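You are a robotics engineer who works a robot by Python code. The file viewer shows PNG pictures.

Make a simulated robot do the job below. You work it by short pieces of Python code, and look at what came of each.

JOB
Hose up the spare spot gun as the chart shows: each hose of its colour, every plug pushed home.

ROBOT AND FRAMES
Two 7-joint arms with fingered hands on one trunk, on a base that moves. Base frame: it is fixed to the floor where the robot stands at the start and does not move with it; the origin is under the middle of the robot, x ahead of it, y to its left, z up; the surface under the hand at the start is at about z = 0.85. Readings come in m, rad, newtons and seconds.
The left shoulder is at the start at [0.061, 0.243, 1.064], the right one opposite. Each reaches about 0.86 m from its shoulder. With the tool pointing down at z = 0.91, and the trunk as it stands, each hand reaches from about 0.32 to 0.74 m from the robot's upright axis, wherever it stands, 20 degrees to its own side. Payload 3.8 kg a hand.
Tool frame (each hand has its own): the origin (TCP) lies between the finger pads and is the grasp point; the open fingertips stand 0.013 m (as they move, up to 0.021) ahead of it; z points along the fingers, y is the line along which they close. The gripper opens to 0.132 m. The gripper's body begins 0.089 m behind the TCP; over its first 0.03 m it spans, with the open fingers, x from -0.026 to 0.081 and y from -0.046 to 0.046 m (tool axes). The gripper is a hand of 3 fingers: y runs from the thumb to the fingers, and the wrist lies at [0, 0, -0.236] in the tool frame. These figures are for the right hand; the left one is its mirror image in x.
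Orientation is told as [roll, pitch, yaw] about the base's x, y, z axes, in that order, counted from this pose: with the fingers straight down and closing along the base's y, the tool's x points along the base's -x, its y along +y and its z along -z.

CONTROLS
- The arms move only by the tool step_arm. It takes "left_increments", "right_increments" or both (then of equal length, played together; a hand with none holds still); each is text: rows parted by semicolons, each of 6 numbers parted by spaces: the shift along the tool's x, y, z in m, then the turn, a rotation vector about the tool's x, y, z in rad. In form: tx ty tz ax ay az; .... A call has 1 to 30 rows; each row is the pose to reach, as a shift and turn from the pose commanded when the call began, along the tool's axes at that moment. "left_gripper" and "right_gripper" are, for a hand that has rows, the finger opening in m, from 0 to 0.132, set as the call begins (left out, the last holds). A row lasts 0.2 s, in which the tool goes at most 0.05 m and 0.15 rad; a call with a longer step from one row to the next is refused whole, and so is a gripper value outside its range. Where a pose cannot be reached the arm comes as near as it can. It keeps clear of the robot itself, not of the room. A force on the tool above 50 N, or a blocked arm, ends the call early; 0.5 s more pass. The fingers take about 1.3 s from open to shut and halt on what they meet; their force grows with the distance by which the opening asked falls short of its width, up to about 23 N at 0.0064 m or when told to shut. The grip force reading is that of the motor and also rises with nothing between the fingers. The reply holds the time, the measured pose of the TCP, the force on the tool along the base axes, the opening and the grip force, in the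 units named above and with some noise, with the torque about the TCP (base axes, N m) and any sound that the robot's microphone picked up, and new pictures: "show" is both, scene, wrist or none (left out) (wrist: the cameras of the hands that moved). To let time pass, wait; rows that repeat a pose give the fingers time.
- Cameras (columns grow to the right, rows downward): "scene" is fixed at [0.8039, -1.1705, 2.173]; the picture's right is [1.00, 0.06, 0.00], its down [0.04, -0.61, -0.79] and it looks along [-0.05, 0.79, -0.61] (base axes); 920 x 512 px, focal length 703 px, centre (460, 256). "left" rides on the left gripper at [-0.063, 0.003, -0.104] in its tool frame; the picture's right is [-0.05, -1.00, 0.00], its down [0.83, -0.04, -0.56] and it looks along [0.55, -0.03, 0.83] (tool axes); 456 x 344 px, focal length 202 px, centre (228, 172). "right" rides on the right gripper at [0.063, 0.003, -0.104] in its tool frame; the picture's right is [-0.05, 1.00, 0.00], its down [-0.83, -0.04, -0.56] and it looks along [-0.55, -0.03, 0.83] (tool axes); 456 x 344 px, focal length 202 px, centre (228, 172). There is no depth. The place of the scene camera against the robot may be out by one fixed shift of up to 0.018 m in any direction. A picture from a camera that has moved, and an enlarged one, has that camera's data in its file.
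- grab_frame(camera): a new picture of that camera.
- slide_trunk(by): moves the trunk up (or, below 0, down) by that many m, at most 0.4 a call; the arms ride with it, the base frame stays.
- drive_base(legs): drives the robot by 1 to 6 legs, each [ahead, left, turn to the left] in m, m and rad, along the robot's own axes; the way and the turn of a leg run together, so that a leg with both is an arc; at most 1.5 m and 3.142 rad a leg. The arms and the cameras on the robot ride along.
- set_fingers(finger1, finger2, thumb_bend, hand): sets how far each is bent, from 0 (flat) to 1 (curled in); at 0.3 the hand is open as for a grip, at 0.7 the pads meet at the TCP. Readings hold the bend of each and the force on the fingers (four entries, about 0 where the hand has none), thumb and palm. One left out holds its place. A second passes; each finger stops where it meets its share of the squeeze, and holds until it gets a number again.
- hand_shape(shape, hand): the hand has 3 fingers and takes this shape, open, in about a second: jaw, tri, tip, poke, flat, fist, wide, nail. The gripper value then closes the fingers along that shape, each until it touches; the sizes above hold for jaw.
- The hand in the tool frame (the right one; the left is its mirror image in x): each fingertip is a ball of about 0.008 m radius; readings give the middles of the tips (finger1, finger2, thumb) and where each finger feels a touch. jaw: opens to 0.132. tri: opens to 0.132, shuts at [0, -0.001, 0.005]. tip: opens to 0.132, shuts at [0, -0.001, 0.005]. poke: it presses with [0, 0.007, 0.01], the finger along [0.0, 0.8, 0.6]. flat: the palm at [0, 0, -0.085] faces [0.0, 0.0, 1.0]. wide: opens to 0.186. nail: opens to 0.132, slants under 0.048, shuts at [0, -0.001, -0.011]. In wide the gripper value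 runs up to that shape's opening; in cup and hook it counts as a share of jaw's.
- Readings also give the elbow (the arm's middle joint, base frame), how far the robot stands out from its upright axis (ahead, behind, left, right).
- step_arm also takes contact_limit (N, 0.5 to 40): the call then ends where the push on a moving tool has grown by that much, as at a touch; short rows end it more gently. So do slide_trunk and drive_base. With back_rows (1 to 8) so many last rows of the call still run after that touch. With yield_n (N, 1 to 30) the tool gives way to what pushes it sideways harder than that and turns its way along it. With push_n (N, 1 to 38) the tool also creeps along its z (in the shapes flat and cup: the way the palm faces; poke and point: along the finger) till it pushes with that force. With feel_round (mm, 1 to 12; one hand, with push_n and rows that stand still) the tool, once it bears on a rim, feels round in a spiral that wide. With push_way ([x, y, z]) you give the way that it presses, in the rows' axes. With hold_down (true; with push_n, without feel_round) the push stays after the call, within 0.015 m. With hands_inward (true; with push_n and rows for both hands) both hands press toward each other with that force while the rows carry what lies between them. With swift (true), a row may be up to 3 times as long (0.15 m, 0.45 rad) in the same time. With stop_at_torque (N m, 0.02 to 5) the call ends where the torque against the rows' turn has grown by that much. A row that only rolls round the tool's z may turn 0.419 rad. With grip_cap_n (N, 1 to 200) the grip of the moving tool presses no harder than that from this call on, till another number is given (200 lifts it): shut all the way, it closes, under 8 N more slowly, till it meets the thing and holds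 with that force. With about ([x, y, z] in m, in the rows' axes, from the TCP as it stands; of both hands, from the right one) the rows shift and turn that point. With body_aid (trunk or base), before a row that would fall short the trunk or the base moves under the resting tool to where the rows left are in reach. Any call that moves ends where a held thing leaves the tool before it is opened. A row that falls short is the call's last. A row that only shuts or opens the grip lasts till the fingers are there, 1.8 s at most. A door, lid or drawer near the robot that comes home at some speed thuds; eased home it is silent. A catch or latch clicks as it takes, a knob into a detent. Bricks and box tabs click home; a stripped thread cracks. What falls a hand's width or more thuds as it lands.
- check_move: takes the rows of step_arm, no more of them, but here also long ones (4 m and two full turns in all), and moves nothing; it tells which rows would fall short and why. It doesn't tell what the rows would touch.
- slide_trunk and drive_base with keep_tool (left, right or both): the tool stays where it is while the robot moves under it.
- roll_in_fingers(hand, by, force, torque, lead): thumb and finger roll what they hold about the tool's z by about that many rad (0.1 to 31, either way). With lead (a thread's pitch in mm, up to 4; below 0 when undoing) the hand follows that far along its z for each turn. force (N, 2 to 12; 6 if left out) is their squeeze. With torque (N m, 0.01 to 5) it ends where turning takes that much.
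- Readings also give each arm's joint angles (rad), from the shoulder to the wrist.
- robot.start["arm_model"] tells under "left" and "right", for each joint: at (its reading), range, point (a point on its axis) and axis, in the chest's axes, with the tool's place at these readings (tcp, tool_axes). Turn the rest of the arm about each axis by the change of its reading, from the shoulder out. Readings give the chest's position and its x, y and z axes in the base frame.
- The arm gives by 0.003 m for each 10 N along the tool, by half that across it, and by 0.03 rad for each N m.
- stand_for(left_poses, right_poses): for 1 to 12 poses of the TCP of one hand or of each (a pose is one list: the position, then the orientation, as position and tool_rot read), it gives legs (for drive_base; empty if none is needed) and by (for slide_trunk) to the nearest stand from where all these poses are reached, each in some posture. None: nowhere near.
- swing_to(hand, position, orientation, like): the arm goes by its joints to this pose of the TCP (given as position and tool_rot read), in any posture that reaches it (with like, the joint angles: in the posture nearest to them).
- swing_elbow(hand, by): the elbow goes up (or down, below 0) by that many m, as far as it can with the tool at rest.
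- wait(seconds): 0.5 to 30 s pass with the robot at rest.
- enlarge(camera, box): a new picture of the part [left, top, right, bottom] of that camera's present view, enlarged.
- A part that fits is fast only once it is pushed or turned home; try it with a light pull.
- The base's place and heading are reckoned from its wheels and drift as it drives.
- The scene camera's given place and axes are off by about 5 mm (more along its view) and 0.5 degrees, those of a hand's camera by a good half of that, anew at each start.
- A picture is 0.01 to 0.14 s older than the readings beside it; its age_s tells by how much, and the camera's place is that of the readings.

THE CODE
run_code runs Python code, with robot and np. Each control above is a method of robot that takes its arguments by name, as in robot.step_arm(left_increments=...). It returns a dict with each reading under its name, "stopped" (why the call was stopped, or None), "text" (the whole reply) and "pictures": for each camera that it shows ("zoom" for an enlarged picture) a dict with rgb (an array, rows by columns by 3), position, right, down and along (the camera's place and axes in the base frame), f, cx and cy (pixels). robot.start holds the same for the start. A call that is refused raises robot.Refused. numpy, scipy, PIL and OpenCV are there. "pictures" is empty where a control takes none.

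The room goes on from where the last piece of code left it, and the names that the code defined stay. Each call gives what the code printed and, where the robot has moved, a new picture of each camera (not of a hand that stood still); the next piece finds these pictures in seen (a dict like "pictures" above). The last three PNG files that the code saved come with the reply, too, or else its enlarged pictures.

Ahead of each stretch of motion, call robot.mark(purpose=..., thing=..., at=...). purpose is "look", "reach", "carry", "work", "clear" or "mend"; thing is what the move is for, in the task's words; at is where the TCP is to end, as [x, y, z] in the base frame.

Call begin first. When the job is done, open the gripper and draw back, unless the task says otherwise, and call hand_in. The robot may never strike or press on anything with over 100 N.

Request:
begin()

```text
The code runs in /workdir/runs/start0.
time: 0.0
left_position: [0.4411, 0.4056, 0.9873]
left_tool_rot: [0.002, -0.001, 0.001]
left_wrist_force: [1.2, -0.7, 0.2]
left_wrist_torque: [-0.02, 0.05, -0.01]
left_width: 0.132
left_gripper_force: 0.1
left_shape: jaw
left_bend: [0.3, 0.3, 0.3]
left_finger forces: [0.1, 0.1, 0.0, 0.0, 0.0, 0.0]
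left_fingertips: [[-0.012, 0.0736, 0.0047], [0.0124, 0.0743, 0.0053], [0.0007, -0.0752, 0.0039]]
left_joint angles: [0.096, 2.136, 0.482, 1.752, -1.061, 1.524, -1.136]
left_elbow: [0.1596, 0.5073, 1.2218]
right_position: [0.4381, -0.0321, 0.9881]
right_tool_rot: [0.002, 0.0, -0.001]
right_wrist_force: [0.1, 0.4, 0.2]
right_wrist_torque: [-0.04, 0.02, 0.0]
right_width: 0.132
right_gripper_force: 0.0
right_shape: jaw
right_bend: [0.3, 0.3, 0.3]
right_finger forces: [0.1, 0.0, 0.0, 0.0, 0.1, 0.0]
right_fingertips: [[0.012, 0.0739, 0.005], [-0.0122, 0.0742, 0.0052], [0.0, -0.074, 0.0037]]
right_joint angles: [1.944, 0.709, -0.833, 1.812, 1.691, -2.005, -0.016]
right_elbow: [0.4036, -0.2988, 1.0968]
trunk travel left (down, up): [-0.375, 0.107]
robot x, y, heading: [-0.001, 0.0003, -0.003]
stands out: [0.528, 0.28, 0.585, 0.365]
chest position: [0.0423, -0.0001, 1.0735]
chest axes: [[0.8929, 0.0, -0.4503], [0.0, 1.0, 0.0], [0.4503, 0.0, 0.8929]]
at 0 s; pictures: scene, right, left
```

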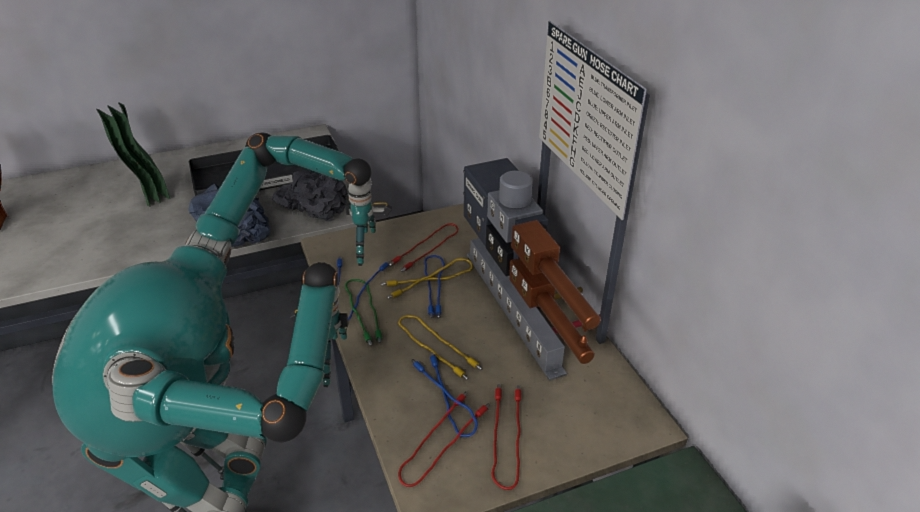

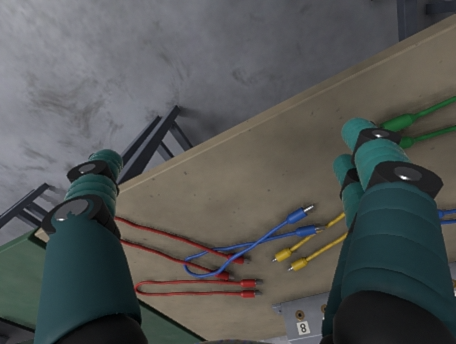

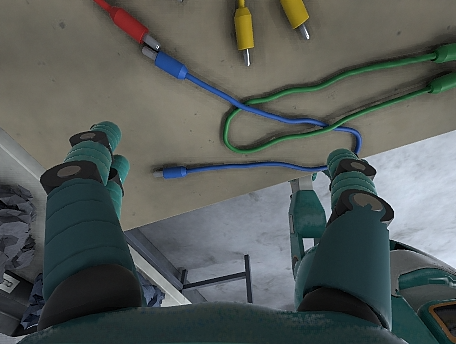

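```python
import numpy as np
from PIL import Image
print(robot.start.keys())
for k,v in robot.start['pictures'].items():
    print(k,{a:b for a,b in v.items() if a!='rgb'}, v['rgb'].shape)
def zoom(cam,box,name):
    r=robot.enlarge(camera=cam,box=box)
    p=r['pictures']['zoom']
    Image.fromarray(p['rgb']).save(name)
    print({a:b for a,b in p.items() if a!='rgb'}, p['rgb'].shape)
    return p
z1=zoom('scene',[520,10,680,230],'chart.png')
z2=zoom('scene',[440,150,620,390],'gun.png')
z3=zoom('scene',[320,210,560,500],'hoses.png')
print(robot.start['arm_model'])
```

```text
dict_keys(['stopped', 'text', 'time', 'left_position', 'left_tool_rot', 'left_wrist_force', 'left_wrist_torque', 'left_width', 'left_gripper_force', 'left_shape', 'left_bend', 'left_finger forces', 'left_fingertips', 'left_joint angles', 'left_elbow', 'right_position', 'right_tool_rot', 'right_wrist_force', 'right_wrist_torque', 'right_width', 'right_gripper_force', 'right_shape', 'right_bend', 'right_finger forces', 'right_fingertips', 'right_joint angles', 'right_elbow', 'trunk travel left (down, up)', 'robot x, y, heading', 'stands out', 'chest position', 'chest axes', 'pictures', 'arm_model'])
scene {'position': array([ 0.8039, -1.1705,  2.173 ]), 'right': array([0.9981, 0.0618, 0.    ]), 'down': array([ 0.0379, -0.6114, -0.7904]), 'along': array([-0.0489,  0.7889, -0.6126]), 'f': 703.4, 'cx': 460.0, 'cy': 256.0, 'age_s': 0.099} (512, 920, 3)
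right {'position': array([ 0.3764, -0.0284,  1.0902]), 'right': array([5.050e-02, 9.988e-01, 2.000e-04]), 'down': array([ 0.8298, -0.042 ,  0.5565]), 'along': array([ 0.5557, -0.0279, -0.8308]), 'f': 201.9, 'cx': 228.0, 'cy': 172.0, 'age_s': 0.027} (344, 456, 3)
left {'position': array([0.5034, 0.41  , 1.0917]), 'right': array([ 5.280e-02, -9.986e-01, -5.000e-04]), 'down': array([-0.8311, -0.0442,  0.5544]), 'along': array([-0.5536, -0.0288, -0.8323]), 'f': 201.9, 'cx': 228.0, 'cy': 172.0, 'age_s': 0.02} (344, 456, 3)
{'position': array([ 0.8039, -1.1705,  2.173 ]), 'right': array([0.9981, 0.0618, 0.    ]), 'down': array([ 0.0379, -0.6114, -0.7904]), 'along': array([-0.0489,  0.7889, -0.6126]), 'f': 1636.9, 'cx': 134.2, 'cy': 572.5, 'age_s': 0.099} (512, 920, 3)
{'position': array([ 0.8039, -1.1705,  2.173 ]), 'right': array([0.9981, 0.0618, 0.    ]), 'down': array([ 0.0379, -0.6114, -0.7904]), 'along': array([-0.0489,  0.7889, -0.6126]), 'f': 1500.5, 'cx': 310.7, 'cy': 226.1, 'age_s': 0.099} (512, 920, 3)
{'position': array([ 0.8039, -1.1705,  2.173 ]), 'right': array([0.9981, 0.0618, 0.    ]), 'down': array([ 0.0379, -0.6114, -0.7904]), 'along': array([-0.0489,  0.7889, -0.6126]), 'f': 1241.8, 'cx': 495.3, 'cy': 81.2, 'age_s': 0.099} (512, 920, 3)
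{'left': {'at': [0.09617, 2.13593, 0.48136, 1.75231, -1.06064, 1.52367, -1.13586], 'range': [[-1.15192, 2.96706], [-0.40143, 2.56563], [-2.56563, 2.56563], [0.03491, 2.51327], [-2.86234, 2.86234], [-2.00713, 2.00713], [-3.00197, 3.00197]], 'point': [[0.02, 0.1739, 0.0], [0.022, 0.2429, 0.0001], [0.0195, 0.3246, 0.0518], [0.0387, 0.5072, 0.1863], [0.1215, 0.4903, 0.2392], [0.2895, 0.4052, 0.3133], [0.3143, 0.4052, 0.2642]], 'axis': [[0.0, -0.9553, -0.2955], [0.9954, -0.0284, 0.0917], [0.0251, -0.8449, -0.5344], [0.543, 0.4604, -0.7023], [-0.8301, 0.4206, -0.3661], [0.3758, 0.907, 0.1898], [-0.4505, -0.0002, 0.8928]], 'slides': [False, False, False, False, False, False, False], 'tcp': [0.3959, 0.4052, 0.1023], 'tool_axes': [[-0.8928, -0.0003, -0.4505], [-0.0003, 1.0, 0.0], [0.4505, 0.0002, -0.8928]]}, 'right': {'at': [1.94412, 0.70878, -0.832, 1.812, 1.69157, -2.00503, -0.01571], 'range': [[-1.15192, 2.96706], [-0.40143, 2.56563], [-2.56563, 2.56563], [0.03491, 2.51327], [-2.86234, 2.86234], [-2.00713, 2.00713], [-3.00197, 3.00197]], 'point': [[0.02, -0.1739, 0.0], [0.039, -0.2347, 0.0266], [0.1216, -0.2619, 0.0689], [0.3153, -0.2997, 0.1824], [0.3232, -0.2152, 0.2348], [0.2874, -0.0317, 0.3121], [0.3122, -0.0317, 0.263]], 'axis': [[0.0, -0.9553, 0.2955], [0.3647, -0.2752, -0.8895], [0.8544, -0.2809, 0.4372], [-0.5189, -0.4157, 0.747], [-0.1768, 0.9071, 0.382], [0.8928, -0.0156, 0.4503], [0.4503, 0.0, -0.8929]], 'slides': [False, False, False, False, False, False, False], 'tcp': [0.3938, -0.0317, 0.1011], 'tool_axes': [[-0.8929, -0.0001, -0.4503], [0.0, 1.0, 0.0], [0.4503, 0.0, -0.8929]]}}
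at 0 s; pictures: chart.png, gun.png, hoses.png
```

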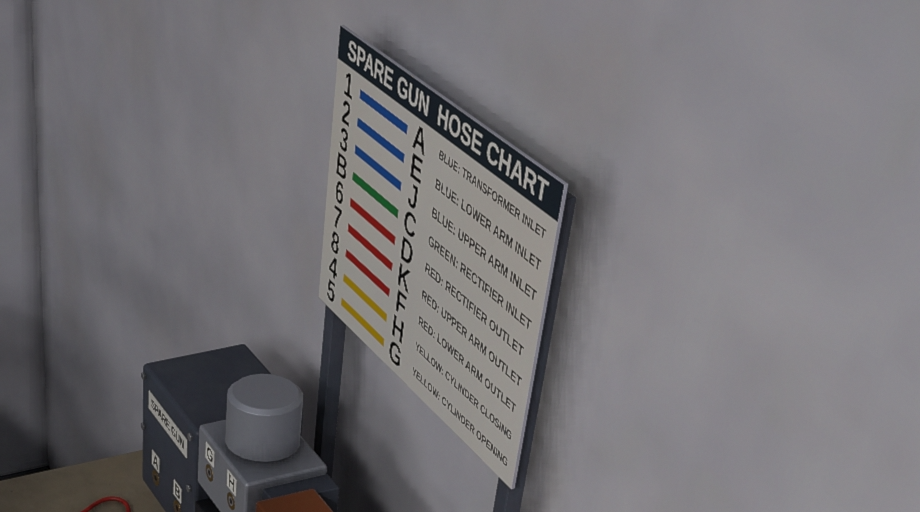

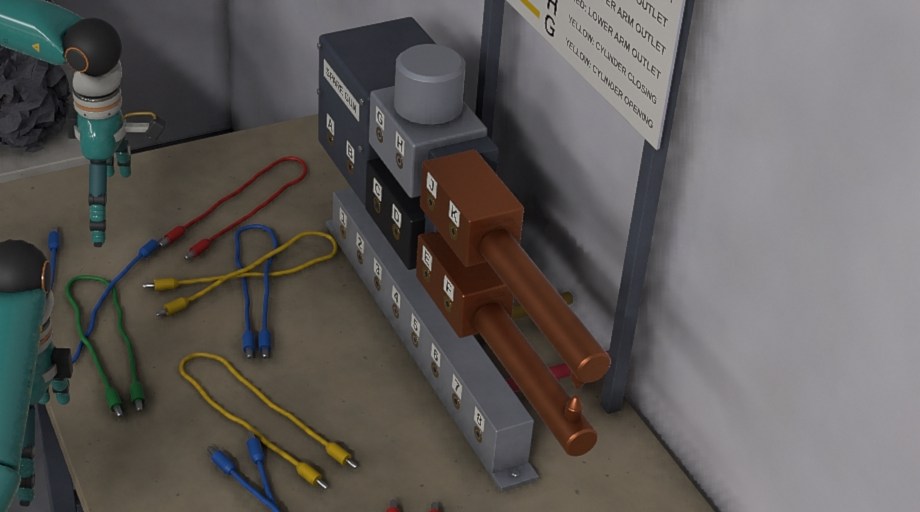

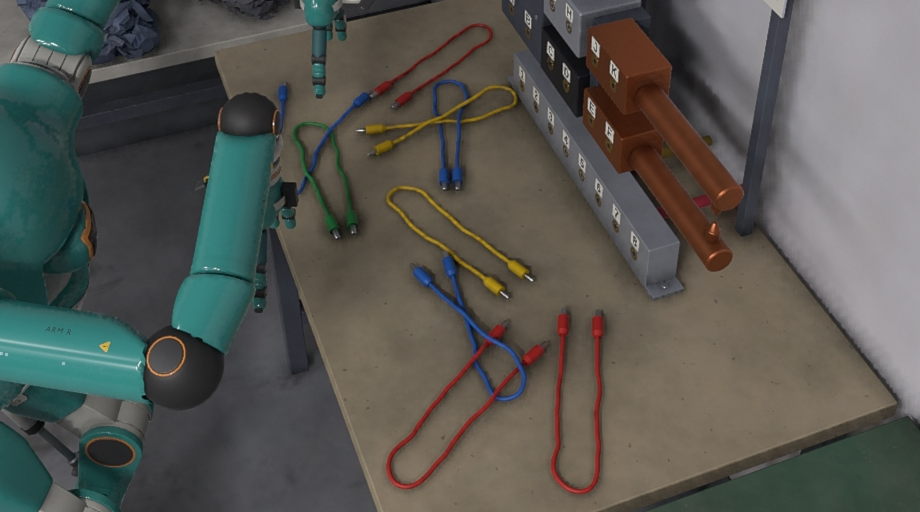

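```python
z1=zoom('scene',[535,35,615,175],'chart.png')
z2=zoom('scene',[450,180,560,290],'gun.png')
z3=zoom('scene',[460,240,580,385],'gun2.png')
```

```text
{'position': array([ 0.8039, -1.1705,  2.173 ]), 'right': array([0.9981, 0.0618, 0.    ]), 'down': array([ 0.0379, -0.6114, -0.7904]), 'along': array([-0.0489,  0.7889, -0.6126]), 'f': 2572.3, 'cx': 39.4, 'cy': 808.2, 'age_s': 0.099} (512, 920, 3)
{'position': array([ 0.8039, -1.1705,  2.173 ]), 'right': array([0.9981, 0.0618, 0.    ]), 'down': array([ 0.0379, -0.6114, -0.7904]), 'along': array([-0.0489,  0.7889, -0.6126]), 'f': 3273.8, 'cx': 250.5, 'cy': 353.7, 'age_s': 0.099} (512, 920, 3)
{'position': array([ 0.8039, -1.1705,  2.173 ]), 'right': array([0.9981, 0.0618, 0.    ]), 'down': array([ 0.0379, -0.6114, -0.7904]), 'along': array([-0.0489,  0.7889, -0.6126]), 'f': 2483.6, 'cx': 248.1, 'cy': 56.5, 'age_s': 0.099} (512, 920, 3)
at 0 s; pictures: chart.png, gun.png, gun2.png
```

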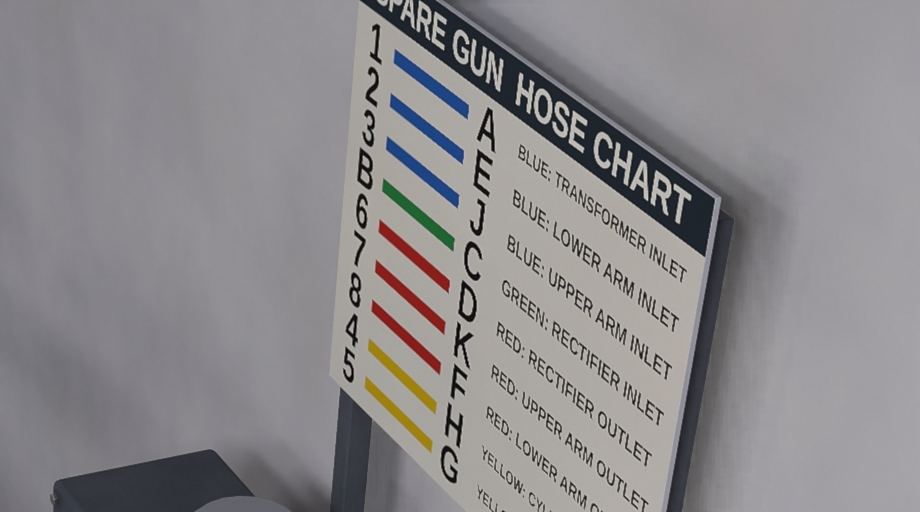

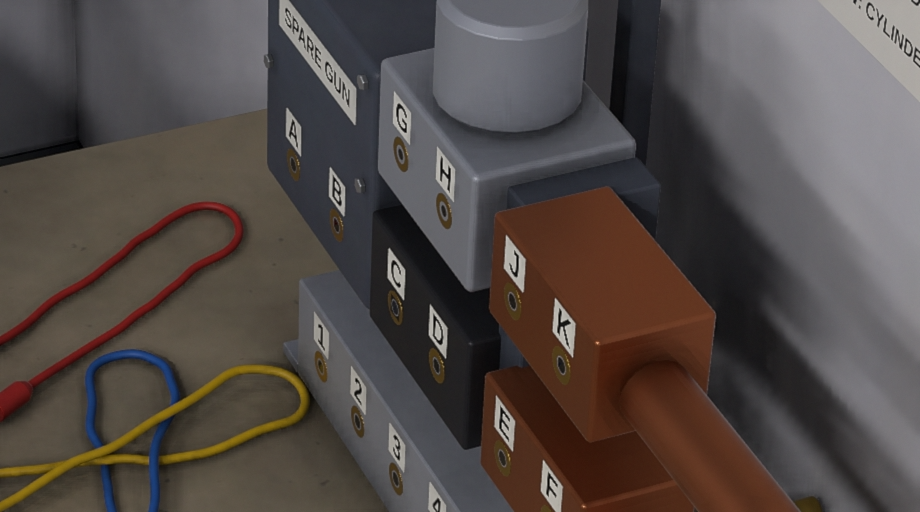

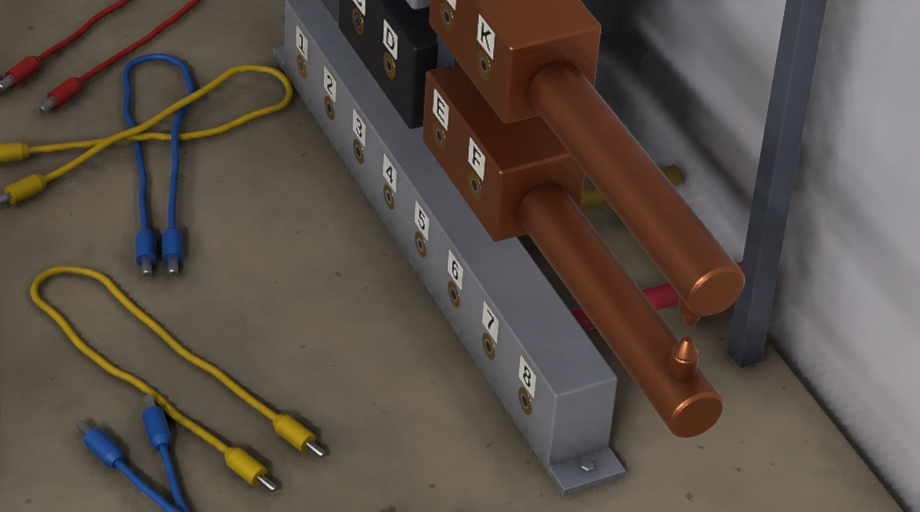

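```python
import cv2, pickle
from scipy.spatial.transform import Rotation as Rot
np.set_printoptions(precision=4,suppress=True,linewidth=150)
def ray(p,u,v):
    d=np.array(p['along'])+np.array(p['right'])*(u-p['cx'])/p['f']+np.array(p['down'])*(v-p['cy'])/p['f']
    return np.array(p['position']),d/np.linalg.norm(d)
def onz(p,u,v,z):
    o,d=ray(p,u,v); return o+d*(z-o[2])/d[2]
def onplane(p,u,v,p0,n):
    o,d=ray(p,u,v); return o+d*np.dot(p0-o,n)/np.dot(d,n)
def proj(p,X):
    d=np.array(X)-np.array(p['position'])
    z=d@np.array(p['along'])
    return np.stack([p['cx']+p['f']*(d@np.array(p['right']))/z,p['cy']+p['f']*(d@np.array(p['down']))/z],-1)
def tri(rays):
    A=np.zeros((3,3));b=np.zeros(3)
    for o,d in rays:
        M=np.eye(3)-np.outer(d,d);A+=M;b+=M@o
    X=np.linalg.solve(A,b)
    return X,[np.linalg.norm(np.cross(X-o,d)) for o,d in rays]
S=robot.start['pictures']['scene']
for n,(u,v) in dict(tblFL=(301,238),tblFR=(399,511),tblBR=(689,440),tblBR2=(600,478),tblL=(460,205)).items():
    print(n,onz(S,u,v,0.85))
for n,(u,v) in dict(manR=(551,455),manL=(287,70),footR=(565,493),footR2=(625,472),footL=(274,52)).items():
    print(n,onz(z3,u,v,0.85))
zG1,zG2=z2,z3
za=zoom('scene',[325,215,485,350],'a.png')
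zb=zoom('scene',[385,310,545,500],'b.png')
zr=zoom('right',[130,170,400,344],'c.png')
```

```text
tblFL [0.1886 0.5952 0.85  ]
tblFR [ 0.6248 -0.3437  0.85  ]
tblBR [ 1.2656 -0.1224  0.85  ]
tblBR2 [ 1.0521 -0.237   0.85  ]
tblL [0.6808 0.8147 0.85  ]
manR [0.9451 0.079  0.85  ]
manL [0.733  0.5163 0.85  ]
footR [0.9537 0.043  0.85  ]
footR2 [0.9973 0.0658 0.85  ]
footL [0.7204 0.541  0.85  ]
{'position': array([ 0.8039, -1.1705,  2.173 ]), 'right': array([0.9981, 0.0618, 0.    ]), 'down': array([ 0.0379, -0.6114, -0.7904]), 'along': array([-0.0489,  0.7889, -0.6126]), 'f': 2667.5, 'cx': 668.6, 'cy': 155.5, 'age_s': 0.099} (512, 920, 3)
{'position': array([ 0.8039, -1.1705,  2.173 ]), 'right': array([0.9981, 0.0618, 0.    ]), 'down': array([ 0.0379, -0.6114, -0.7904]), 'along': array([-0.0489,  0.7889, -0.6126]), 'f': 1895.4, 'cx': 446.5, 'cy': -145.5, 'age_s': 0.099} (512, 920, 3)
{'position': array([ 0.3764, -0.0284,  1.0902]), 'right': array([0.0505, 0.9988, 0.0002]), 'down': array([ 0.8298, -0.042 ,  0.5565]), 'along': array([ 0.5557, -0.0279, -0.8308]), 'f': 341.0, 'cx': 165.5, 'cy': 53.5, 'age_s': 0.027} (344, 456, 3)
at 0 s; pictures: a.png, b.png, c.png
```

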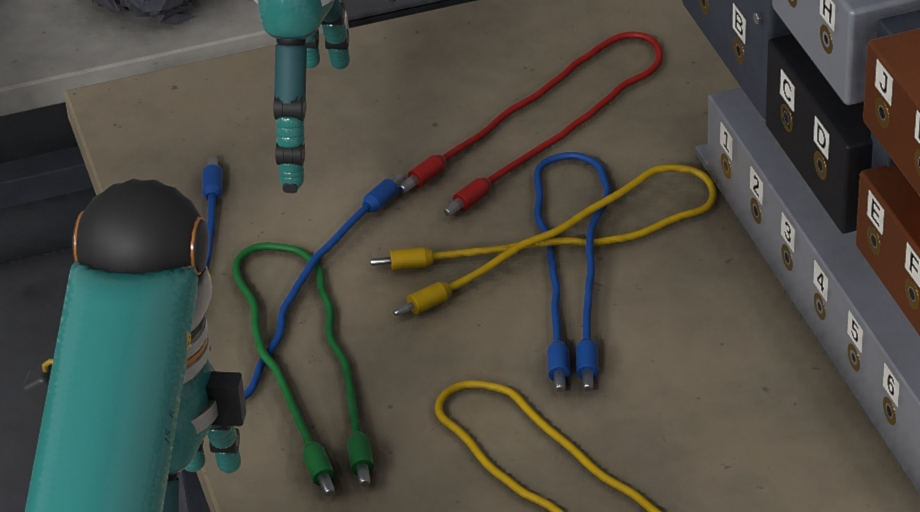

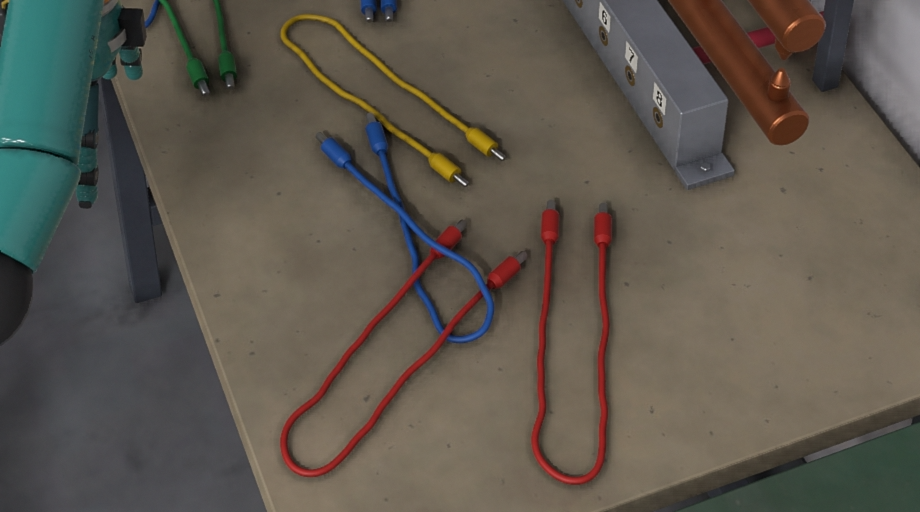

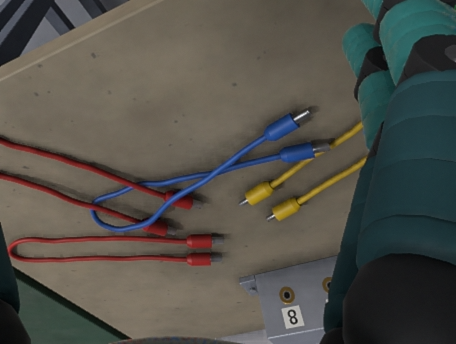

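```python
zl=zoom('left',[90,0,330,110],'a.png')
zr2=zoom('right',[255,215,345,285],'b.png')
zc=zoom('scene',[400,345,530,420],'c.png')
```

```text
{'position': array([0.5034, 0.41  , 1.0917]), 'right': array([ 0.0528, -0.9986, -0.0005]), 'down': array([-0.8311, -0.0442,  0.5544]), 'along': array([-0.5536, -0.0288, -0.8323]), 'f': 383.6, 'cx': 262.2, 'cy': 326.8, 'age_s': 0.02} (344, 456, 3)
{'position': array([ 0.3764, -0.0284,  1.0902]), 'right': array([0.0505, 0.9988, 0.0002]), 'down': array([ 0.8298, -0.042 ,  0.5565]), 'along': array([ 0.5557, -0.0279, -0.8308]), 'f': 992.2, 'cx': -125.8, 'cy': -211.3, 'age_s': 0.027} (344, 456, 3)
{'position': array([ 0.8039, -1.1705,  2.173 ]), 'right': array([0.9981, 0.0618, 0.    ]), 'down': array([ 0.0379, -0.6114, -0.7904]), 'along': array([-0.0489,  0.7889, -0.6126]), 'f': 4801.6, 'cx': 425.9, 'cy': -607.6, 'age_s': 0.099} (512, 920, 3)
at 0 s; pictures: a.png, b.png, c.png
```

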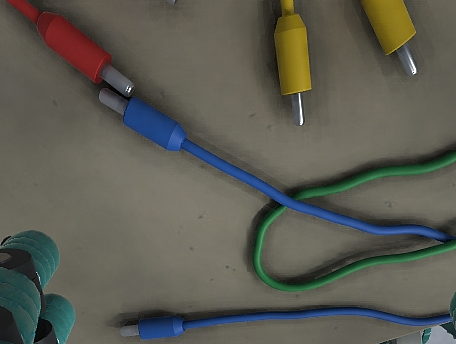

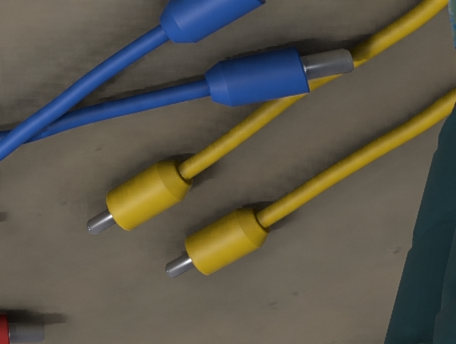

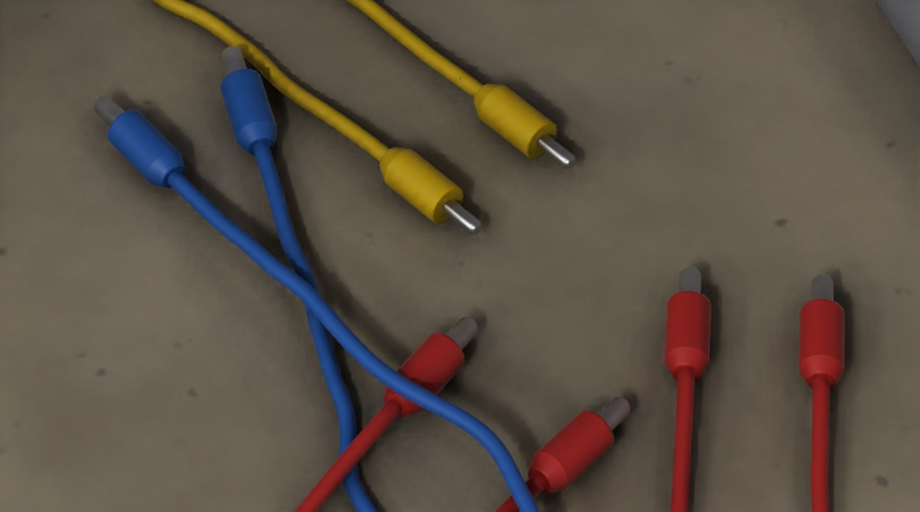

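```python
P={'b1a':(za,(214,157),(212,197)),'b1b':(za,(403,180),(366,207)),'r1a':(za,(403,189),(444,159)),'r1b':(za,(447,213),(489,183)),
'y1a':(za,(371,261),(434,257)),'y1b':(za,(394,313),(451,289)),'b2a':(za,(560,388),(557,340)),'b2b':(za,(588,388),(588,338)),
'ga':(za,(329,494),(311,444)),'gb':(za,(364,484),(357,433)),
'b3a':(zc,(100,100),(175,180)),'b3b':(zc,(230,47),(261,148)),'y2a':(zc,(479,230),(385,155)),'y2b':(zc,(574,164),(477,92)),
'r2a':(zc,(473,320),(393,407)),'r2b':(zc,(627,400),(535,482)),'r3a':(zc,(691,266),(685,375)),'r3b':(zc,(823,274),(821,382))}
th=np.radians(25.3)
U=np.array([np.cos(th),np.sin(th),0]);V=np.array([-np.sin(th),np.cos(th),0]);Z=np.array([0,0,1.])
uv=lambda X:np.array([X@U,X@V,X[2]])
for n,(p,t,b) in P.items():
    T=onz(p,*t,0.858);B=onz(p,*b,0.858);d=T-B
    print(n,'tip',T,'uv',uv(T)[:2],'len %.4f'%np.linalg.norm(d),'dir %.0f (table %.0f)'%(np.degrees(np.arctan2(d[1],d[0])),np.degrees(np.arctan2(d@V,d@U))))
# triangulate with hand cams
for n,(p,t) in {'y1a':(zl,(300,125)),'y1b':(zl,(414,74)),'r1a':(zl,(132,91)),'b1b':(zl,(100,93)),'b1a':(zl,(120,331)),'y2a':(zr2,(88,230)),'y2b':(zr2,(166,273)),'b3b':(zr2,(353,60))}.items():
    X,e=tri([ray(p,*t),ray(P[n][0],*P[n][1])]); print(n,X,e, onz(p,*t,0.858)-onz(P[n][0],*P[n][1],0.858))
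H={'r1':(za,[(444,159),(500,117),(560,76),(600,46),(635,35),(657,45),(657,67),(620,92),(570,128),(489,183)]),
'y1':(za,[(434,257),(520,247),(610,241),(670,220),(706,210),(714,190),(700,172),(665,170),(620,192),(540,238),(451,289)]),
'b2':(za,[(557,340),(552,265),(539,215),(538,172),(570,156),(597,162),(607,190),(591,230),(588,338)]),
'g':(za,[(311,444),(285,385),(259,345),(252,300),(236,270),(250,249),(285,247),(315,263),(328,300),(332,340),(348,370),(357,433)]),
'y2':(zb,[(431,157),(365,108),(325,82),(285,38),(290,21),(312,17),(338,28),(380,68),(425,97),(468,131)]),
'b3':(zb,[(347,163),(400,208),(425,238),(470,265),(491,310),(483,333),(460,341),(441,330),(418,285),(405,225),(382,152)]),
'r2':(zb,[(438,252),(375,325),(320,395),(292,420),(284,450),(305,472),(335,463),(370,422),(402,380),(440,343),(492,284)]),
'r3':(zb,[(549,241),(543,340),(541,410),(536,450),(552,473),(578,482),(598,470),(603,420),(604,320),(603,247)])}
for n,(p,pts) in H.items():
    X=np.array([onz(p,*q,0.853) for q in pts]); print(n,'len',np.linalg.norm(np.diff(X,axis=0),axis=1).sum())
p0=onz(zG2,551,455,0.85)
SK={'1':(zG2,302,66),'2':(zG2,329,107),'3':(zG2,359,151),'4':(zG2,389,197),'5':(zG2,421,244),'6':(zG2,454,294),'7':(zG2,488,346),'8':(zG2,525,400),
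'A':(zG1,293,165),'B':(zG1,337,224),'C':(zG1,395,307),'D':(zG1,437,366),'E':(zG1,502,458),'F':(zG2,475,186),'G':(zG1,401,154),'H':(zG1,444,210),'J':(zG1,513,301),'K':(zG1,562,365)}
for n,(p,u,v) in SK.items():
    X=onplane(p,u,v,p0,U);print(n,X,uv(X))
print(tri([ray(zr,287,295),ray(zG2,525,400)]))
```

```text
b1a tip [0.3342 0.4984 0.858 ] uv [0.5151 0.3078] len 0.0518 dir 99 (table 74)
b1b tip [0.4901 0.4781 0.858 ] uv [0.6474 0.2228] len 0.0432 dir 56 (table 31)
r1a tip [0.4917 0.4667 0.858 ] uv [0.644  0.2118] len 0.0489 dir -124 (table -149)
r1b tip [0.5303 0.4389 0.858 ] uv [0.667  0.1701] len 0.0488 dir -126 (table -151)
y1a tip [0.4797 0.3773 0.858 ] uv [0.5949 0.1361] len 0.0481 dir -171 (table 164)
y1b tip [0.5059 0.3184 0.858 ] uv [0.5934 0.0716] len 0.0493 dir -142 (table -168)
b2a tip [0.6375 0.2441 0.858 ] uv [ 0.6807 -0.0518] len 0.0522 dir -82 (table -107)
b2b tip [0.6577 0.2453 0.858 ] uv [ 0.6995 -0.0593] len 0.0543 dir -85 (table -110)
ga tip [0.4882 0.1271 0.858 ] uv [ 0.4957 -0.0938] len 0.0526 dir -67 (table -92)
gb tip [0.5109 0.1382 0.858 ] uv [ 0.5209 -0.0934] len 0.0519 dir -76 (table -101)
b3a tip [0.6036 0.0823 0.858 ] uv [ 0.5809 -0.1835] len 0.0503 dir 130 (table 105)
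b3b tip [0.6497 0.1129 0.858 ] uv [ 0.6356 -0.1756] len 0.0537 dir 108 (table 82)
y2a tip [0.7491 0.0261 0.858 ] uv [ 0.6885 -0.2965] len 0.0507 dir -43 (table -69)
y2b tip [0.7825 0.0608 0.858 ] uv [ 0.7335 -0.2794] len 0.0511 dir -42 (table -68)
r2a tip [ 0.7493 -0.0169  0.858 ] uv [ 0.6702 -0.3354] len 0.0490 dir 58 (table 33)
r2b tip [ 0.8053 -0.0502  0.858 ] uv [ 0.7066 -0.3896] len 0.0492 dir 51 (table 26)
r3a tip [0.8267 0.0135 0.858 ] uv [ 0.7532 -0.341 ] len 0.0512 dir 89 (table 63)
r3b tip [0.8744 0.0127 0.858 ] uv [ 0.7959 -0.3622] len 0.0505 dir 89 (table 64)
y1a [0.4785 0.3875 0.8493] [np.float64(0.0009442897462250936), np.float64(0.0009442897462251266)] [ 0.0006  0.0111 -0.    ]
y1b [0.5051 0.3295 0.8483] [np.float64(0.0013965409651729493), np.float64(0.001396540965172992)] [ 0.0004  0.0146 -0.    ]
r1a [0.49   0.4801 0.8474] [np.float64(0.000817668997453152), np.float64(0.0008176689974531367)] [-0.0004  0.0105 -0.    ]
b1b [0.4873 0.4999 0.8409] [np.float64(0.0012963893815861373), np.float64(0.001296389381586186)] [-0.0005  0.0158 -0.    ]
b1a [0.3309 0.5109 0.8478] [np.float64(0.00043495390439343484), np.float64(0.00043495390439347083)] [ 0.0045  0.0081 -0.    ]
y2a [0.7501 0.0359 0.8536] [np.float64(0.004488146638628117), np.float64(0.004488146638627721)] [-0.0002  0.0126 -0.    ]
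y2b [0.7833 0.071  0.8535] [np.float64(0.0044375083800539256), np.float64(0.004437508380053616)] [-0.001   0.0127 -0.    ]
b3b [0.65   0.1193 0.8569] [np.float64(0.003891781401399292), np.float64(0.0038917814013991023)] [ 0.0028  0.0102 -0.    ]
r1 len 0.495756665487908
y1 len 0.5193359376938971
b2 len 0.47424467926249186
g len 0.48718014865852494
y2 len 0.4968844482300565
b3 len 0.5044161669917092
r2 len 0.518830641021562
r3 len 0.5169478945839641
1 [0.7465 0.4991 0.8684] [0.8882 0.1322 0.8684]
2 [0.7715 0.4463 0.8673] [0.8882 0.0738 0.8673]
3 [0.798  0.3901 0.8677] [0.8882 0.0116 0.8677]
4 [0.8235 0.3362 0.8662] [ 0.8882 -0.048   0.8662]
5 [0.8495 0.2813 0.8665] [ 0.8882 -0.1087  0.8665]
6 [0.8751 0.2271 0.8654] [ 0.8882 -0.1687  0.8654]
7 [0.9004 0.1736 0.8639] [ 0.8882 -0.2278  0.8639]
8 [0.9264 0.1184 0.8647] [ 0.8882 -0.2889  0.8647]
A [0.7246 0.5455 0.9935] [0.8882 0.1835 0.9935]
B [0.7552 0.4807 0.995 ] [0.8882 0.1118 0.995 ]
C [0.7933 0.4    0.993 ] [0.8882 0.0226 0.993 ]
D [0.8194 0.3448 0.9925] [ 0.8882 -0.0385  0.9925]
E [0.8576 0.2641 0.9912] [ 0.8882 -0.1278  0.9912]
F [0.8839 0.2084 0.9909] [ 0.8882 -0.1894  0.9909]
G [0.7938 0.399  1.1045] [0.8882 0.0215 1.1045]
H [0.8195 0.3447 1.1043] [ 0.8882 -0.0386  1.1043]
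J [0.8583 0.2626 1.1034] [ 0.8882 -0.1294  1.1034]
K [0.8842 0.2077 1.1031] [ 0.8882 -0.1901  1.1031]
(array([0.9257, 0.1095, 0.8803]), [np.float64(0.004610996821252208), np.float64(0.004610996821252187)])
at 0 s; pictures: none, as the robot has not moved
```

```python
zh=zoom('scene',[320,175,410,275],'a.png')
zh2=zoom('scene',[150,290,450,512],'b.png')
L=robot.start['pictures']['left'];R=robot.start['pictures']['right']
im=np.concatenate([cv2.resize(L['rgb'],None,fx=2,fy=2,interpolation=cv2.INTER_CUBIC),cv2.resize(R['rgb'],None,fx=2,fy=2,interpolation=cv2.INTER_CUBIC)],1)
Image.fromarray(im).save('c.png')
pts=[(300,125),(297,92),(290,27),(288,12),(279,60),(309,58)]
X=np.array([onz(zl,*q,0.858) for q in pts]);print(np.linalg.norm(np.diff(X,axis=0),axis=1))
```

```text
{'position': array([ 0.8039, -1.1705,  2.173 ]), 'right': array([0.9981, 0.0618, 0.    ]), 'down': array([ 0.0379, -0.6114, -0.7904]), 'along': array([-0.0489,  0.7889, -0.6126]), 'f': 3601.2, 'cx': 946.4, 'cy': 414.7, 'age_s': 0.099} (512, 920, 3)
{'position': array([ 0.8039, -1.1705,  2.173 ]), 'right': array([0.9981, 0.0618, 0.    ]), 'down': array([ 0.0379, -0.6114, -0.7904]), 'along': array([-0.0489,  0.7889, -0.6126]), 'f': 1622.2, 'cx': 829.0, 'cy': -78.4, 'age_s': 0.099} (512, 920, 3)
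[0.0155 0.0271 0.0057 0.019  0.015 ]
at 0 s; pictures: a.png, b.png, c.png
```

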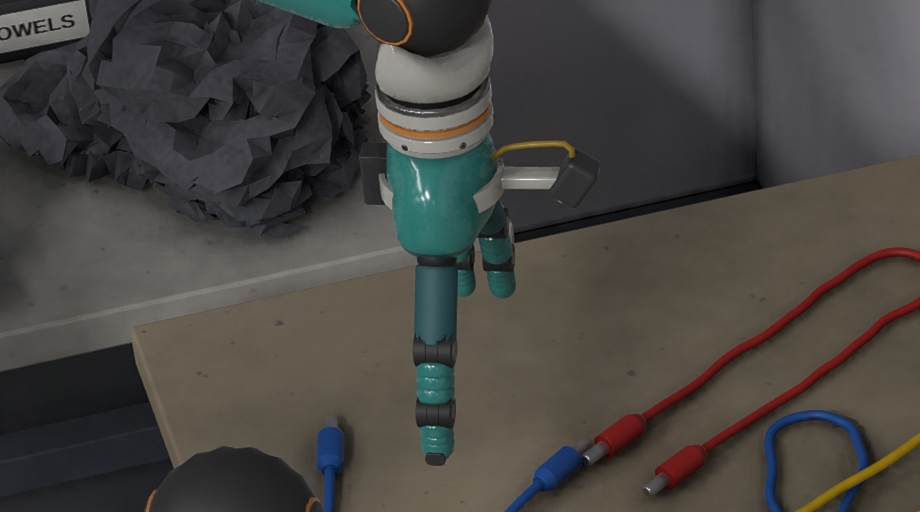

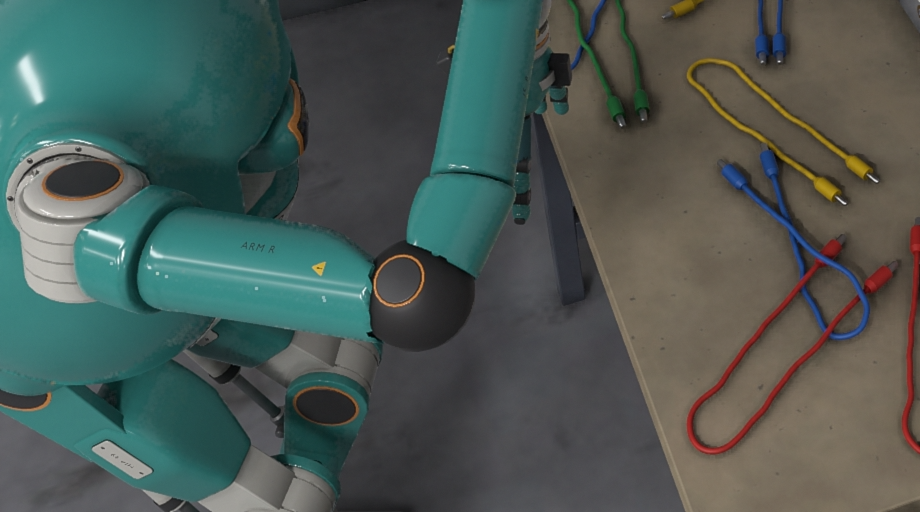

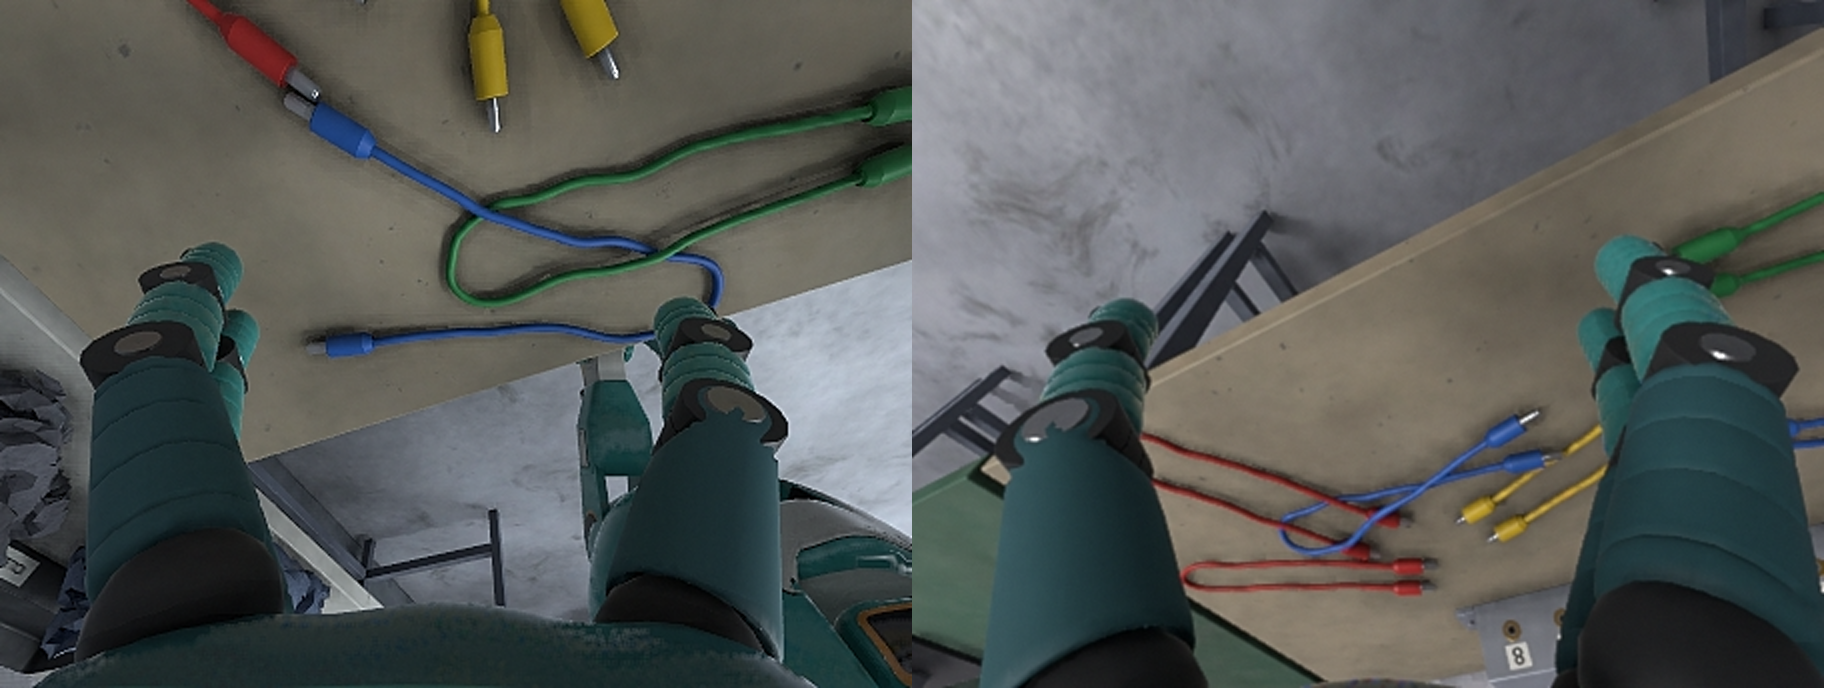

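```python
from scipy.optimize import least_squares
AM=robot.start['arm_model']
def rod(ax,a):
    x,y,z=ax;c=np.cos(a);s=np.sin(a);C=1-c
    return np.array([[c+x*x*C,x*y*C-z*s,x*z*C+y*s],[y*x*C+z*s,c+y*y*C,y*z*C-x*s],[z*x*C-y*s,z*y*C+x*s,c+z*z*C]])
KM={}
for h in AM:
    m=AM[h];ax=np.array(m['axis']);ax/=np.linalg.norm(ax,axis=1)[:,None]
    Rt=np.array(m['tool_axes']).T;u_,_,v_=np.linalg.svd(Rt)
    KM[h]=dict(q0=np.array(m['at']),lo=np.array(m['range'])[:,0],hi=np.array(m['range'])[:,1],pt=np.array(m['point']),ax=ax,tcp=np.array(m['tcp']),Rt=u_@v_)
def fk(h,q,chest):
    m=KM[h];cp,cR=chest;Rr=cR.copy();t=cp.copy();pts=[];axs=[]
    for i in range(7):
        pts.append(Rr@m['pt'][i]+t);axs.append(Rr@m['ax'][i])
        Ri=rod(m['ax'][i],q[i]-m['q0'][i]);t=t+Rr@(m['pt'][i]-Ri@m['pt'][i]);Rr=Rr@Ri
    return Rr@m['tcp']+t,Rr@m['Rt'],np.array(pts),np.array(axs)
def chest_of(r): return np.array(r['chest position']),np.array(r['chest axes']).T
R0=np.diag([-1.,1,-1])
def rpy2R(rpy): return Rot.from_euler('xyz',rpy).as_matrix()@R0
def R2rpy(Rm): return Rot.from_matrix(Rm@R0.T).as_euler('xyz')
st=robot.start
for h in('left','right'):
    p,Rm,pts,_=fk(h,st[h+'_joint angles'],chest_of(st));print(p,R2rpy(Rm),pts[3],st[h+'_elbow'])
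def ik(h,p,Rm,chest,q,it=60,mid=0.0):
    m=KM[h];q=np.array(q,float);c=(m['lo']+m['hi'])/2;w=(m['hi']-m['lo'])/2
    for k in range(it):
        pp,RR,pts,axs=fk(h,q,chest)
        e=np.r_[p-pp,0.25*Rot.from_matrix(Rm@RR.T).as_rotvec()]
        J=np.r_[np.cross(axs,pp-pts).T,0.25*axs.T]
        Ji=J.T@np.linalg.inv(J@J.T+1e-4*np.eye(6))
        dq=Ji@e
        if mid and k<it-10:
            g=-((q-c)/w)**7*mid; dq+=g-Ji@(J@g)
        n=np.abs(dq).max()
        if n>0.3:dq*=0.3/n
        q=np.clip(q+dq,m['lo'],m['hi'])
        if not mid and np.linalg.norm(e)<1e-5:break
    return q,np.linalg.norm(e),np.minimum(q-m['lo'],m['hi']-q).min()
def toolR(h,psi,tilt,roll=0.):
    # plug axis d horizontal at heading psi; fingers lean by tilt toward the pin; camera on the hose side
    d=np.array([np.cos(psi),np.sin(psi),0]);z=np.sin(tilt)*d-np.cos(tilt)*Z;x=-np.cos(tilt)*d-np.sin(tilt)*Z
    if h=='left':x=-x
    return rod(d,roll)@np.stack([x,np.cross(z,x),z],1)
cp0,cR0=chest_of(st)
def chest_at(adv,lat,dz=0,pitch=np.arcsin(0.4503)):
    Rz=rod(Z,th);return adv*U+lat*V+Rz@np.array([0.0423,0,1.0735+dz]),Rz@rod(np.array([0,1.,0]),pitch)
SKuv={'1':(0.132,.875),'4':(-.048,.875),'8':(-.289,.875),'A':(.183,.995),'C':(.022,.995),'F':(-.189,.995),'G':(.021,1.105),'K':(-.19,1.105)}
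rng=np.random.default_rng(0)
def best(h,p,Rm,ch,n=6):
    out=[]
    for s in range(n):
        q=KM[h]['q0'] if s==0 else rng.uniform(KM[h]['lo'],KM[h]['hi'])
        q,e,mg=ik(h,p,Rm,ch,q,it=70,mid=0.5)
        if e<1e-3: out.append((mg,q))
    return max(out,key=lambda a:a[0]) if out else (-1,None)
for adv in(0.15,0.22):
  for dz in (0,0.1):
    ch=chest_at(adv,-0.05,dz)
    for h in('left','right'):
        print(adv,dz,h,{k:round(best(h,0.866*U+v*V+z*Z,toolR(h,th,np.radians(15)),ch)[0],2) for k,(v,z) in SKuv.items()})
```

```text
[0.442  0.4052 0.9868] [ 0.0005 -0.0006  0.0001] [0.1608 0.5071 1.2224] [0.1596, 0.5073, 1.2218]
[ 0.4396 -0.032   0.9861] [-0.001  -0.0002 -0.0001] [ 0.406  -0.2999  1.0943] [0.4036, -0.2988, 1.0968]
0.15 0 left {'1': np.float64(0.67), '4': np.float64(0.53), '8': -1, 'A': np.float64(0.56), 'C': np.float64(0.48), 'F': -1, 'G': -1, 'K': -1}
0.15 0 right {'1': -1, '4': np.float64(0.51), '8': np.float64(0.66), 'A': -1, 'C': -1, 'F': np.float64(0.56), 'G': -1, 'K': -1}
0.15 0.1 left {'1': np.float64(0.76), '4': np.float64(0.44), '8': -1, 'A': np.float64(0.69), 'C': np.float64(0.18), 'F': -1, 'G': np.float64(0.46), 'K': -1}
0.15 0.1 right {'1': -1, '4': np.float64(0.4), '8': np.float64(0.86), 'A': -1, 'C': -1, 'F': np.float64(0.71), 'G': -1, 'K': np.float64(0.54)}
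0.22 0 left {'1': np.float64(0.53), '4': np.float64(0.64), '8': -1, 'A': np.float64(0.25), 'C': np.float64(0.51), 'F': -1, 'G': np.float64(0.39), 'K': -1}
0.22 0 right {'1': -1, '4': np.float64(0.63), '8': np.float64(0.68), 'A': -1, 'C': np.float64(0.46), 'F': np.float64(0.57), 'G': -1, 'K': np.float64(0.4)}
0.22 0.1 left {'1': np.float64(0.71), '4': np.float64(0.32), '8': -1, 'A': np.float64(0.66), 'C': np.float64(0.62), 'F': np.float64(0.29), 'G': np.float64(0.05), 'K': -1}
0.22 0.1 right {'1': -1, '4': np.float64(0.75), '8': np.float64(0.86), 'A': -1, 'C': np.float64(0.59), 'F': np.float64(0.64), 'G': np.float64(0.52), 'K': np.float64(0.5)}
at 0 s; pictures: none, as the robot has not moved
```

```python
def pose(h,u,v,z,psi_t,tilt=15):
    return list(u*U+v*V+z*Z)+list(R2rpy(toolR(h,th+np.radians(psi_t),np.radians(tilt))))
Lp=[pose('left',0.866,v,z+.009,0) for v,z in[(.132,.875),(.183,.995),(.022,.995),(.021,1.105),(-.048,.875)]]+[pose('left',.51,.29,.867,74),pose('left',.625,.125,.867,164),pose('left',.69,.19,.867,-151)]
Rp=[pose('right',0.866,v,z+.009,0) for v,z in[(-.289,.875),(.012,.875),(-.189,.995),(-.039,1.105),(-.19,1.105)]]+[pose('right',.5,-.06,.867,-92),pose('right',.59,-.21,.867,105),pose('right',.68,-.41,.867,26)]
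r=robot.stand_for(left_poses=Lp,right_poses=Rp);print(r['text'])
r=robot.stand_for(left_poses=Lp[:5],right_poses=Rp[:5]);print(r['text'])
zz=zoom('right',[60,0,456,200],'a.png')
```

```text
legs: [[0.375, 0.0, 0.0], [0.0, 0.0, 0.524]]
by: 0.1
legs: [[0.375, 0.075, 0.0], [0.0, 0.0, 0.524]]
by: 0.1
{'position': array([ 0.3764, -0.0284,  1.0902]), 'right': array([0.0505, 0.9988, 0.0002]), 'down': array([ 0.8298, -0.042 ,  0.5565]), 'along': array([ 0.5557, -0.0279, -0.8308]), 'f': 232.5, 'cx': 193.5, 'cy': 198.1, 'age_s': 0.027} (344, 456, 3)
at 0 s; pictures: scene, a.png
```

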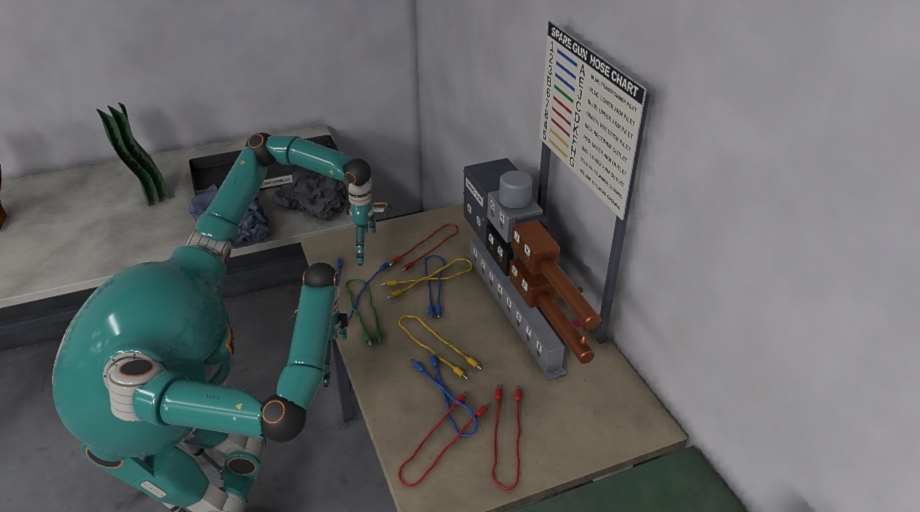

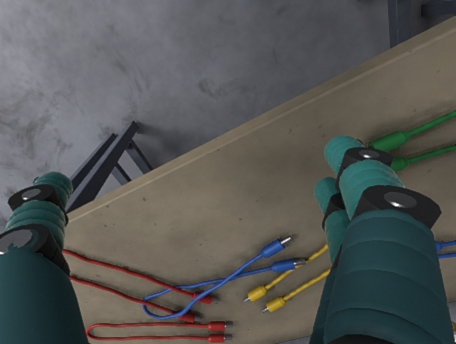

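```python
import time
sh=np.array([0.061,0.243,1.064])
def probe(dirv,dist):
    z=dirv/np.linalg.norm(dirv);y=np.array([0,1.,0]);y=y-z*(y@z);y/=np.linalg.norm(y);x=np.cross(y,z)
    p=sh+z*dist
    r=robot.stand_for(left_poses=[list(p)+list(R2rpy(np.stack([x,y,z],1)))])
    return r.get('legs'),r.get('by')
t0=time.time()
for el in(0,30,50,70,90):
    d=np.array([np.cos(np.radians(el)),0.15,np.sin(np.radians(el))])
    print(el,[(D,)+probe(d,D) for D in(0.8,0.83,0.86,0.89,0.92,0.95)])
print(time.time()-t0)
```

```text
code9:12: UserWarning: Gimbal lock detected. Setting third angle to zero since it is not possible to uniquely determine all angles.
  print(el,[(D,)+probe(d,D) for D in(0.8,0.83,0.86,0.89,0.92,0.95)])
0 [(0.8, [[0.075, 0.0, 0.0]], 0.0), (0.83, [[0.15, 0.0, 0.0]], 0.0), (0.86, [[0.15, 0.0, 0.0]], 0.0), (0.89, [[0.15, 0.075, 0.0]], 0.0), (0.92, [[0.225, 0.0, 0.0]], 0.0), (0.95, [[0.225, 0.0, 0.0]], 0.0)]
30 [(0.8, [[0.075, 0.0, 0.0]], 0.0), (0.83, [[0.15, 0.0, 0.0]], 0.0), (0.86, [[0.15, 0.075, 0.0]], 0.0), (0.89, [[0.225, 0.0, 0.0]], 0.0), (0.92, [[0.225, 0.075, 0.0]], 0.0), (0.95, [[0.3, 0.0, 0.0]], 0.0)]
50 [(0.8, [[0.075, 0.0, 0.0]], 0.1), (0.83, [[0.075, 0.0, 0.0]], 0.1), (0.86, [[0.15, 0.0, 0.0]], 0.1), (0.89, [[0.15, 0.075, 0.0]], 0.1), (0.92, [[0.225, 0.0, 0.0]], 0.1), (0.95, [[0.3, 0.0, 0.0]], 0.1)]
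70 [(0.8, [], 0.1), (0.83, [[0.075, 0.0, 0.0]], 0.1), (0.86, [[0.15, 0.0, 0.0]], 0.1), (0.89, [[0.225, 0.075, 0.0]], 0.1), (0.92, [[0.225, 0.075, 0.0]], 0.1), (0.95, [[0.225, 0.075, 0.0]], 0.1)]
90 [(0.8, [], 0.1), (0.83, [], 0.1), (0.86, [[0.0, 0.075, 0.0]], 0.1), (0.89, [[0.0, 0.075, 0.0]], 0.1), (0.92, [[0.0, 0.075, 0.0]], 0.1), (0.95, None, None)]
8.430065870285034
at 0 s; pictures: scene
```

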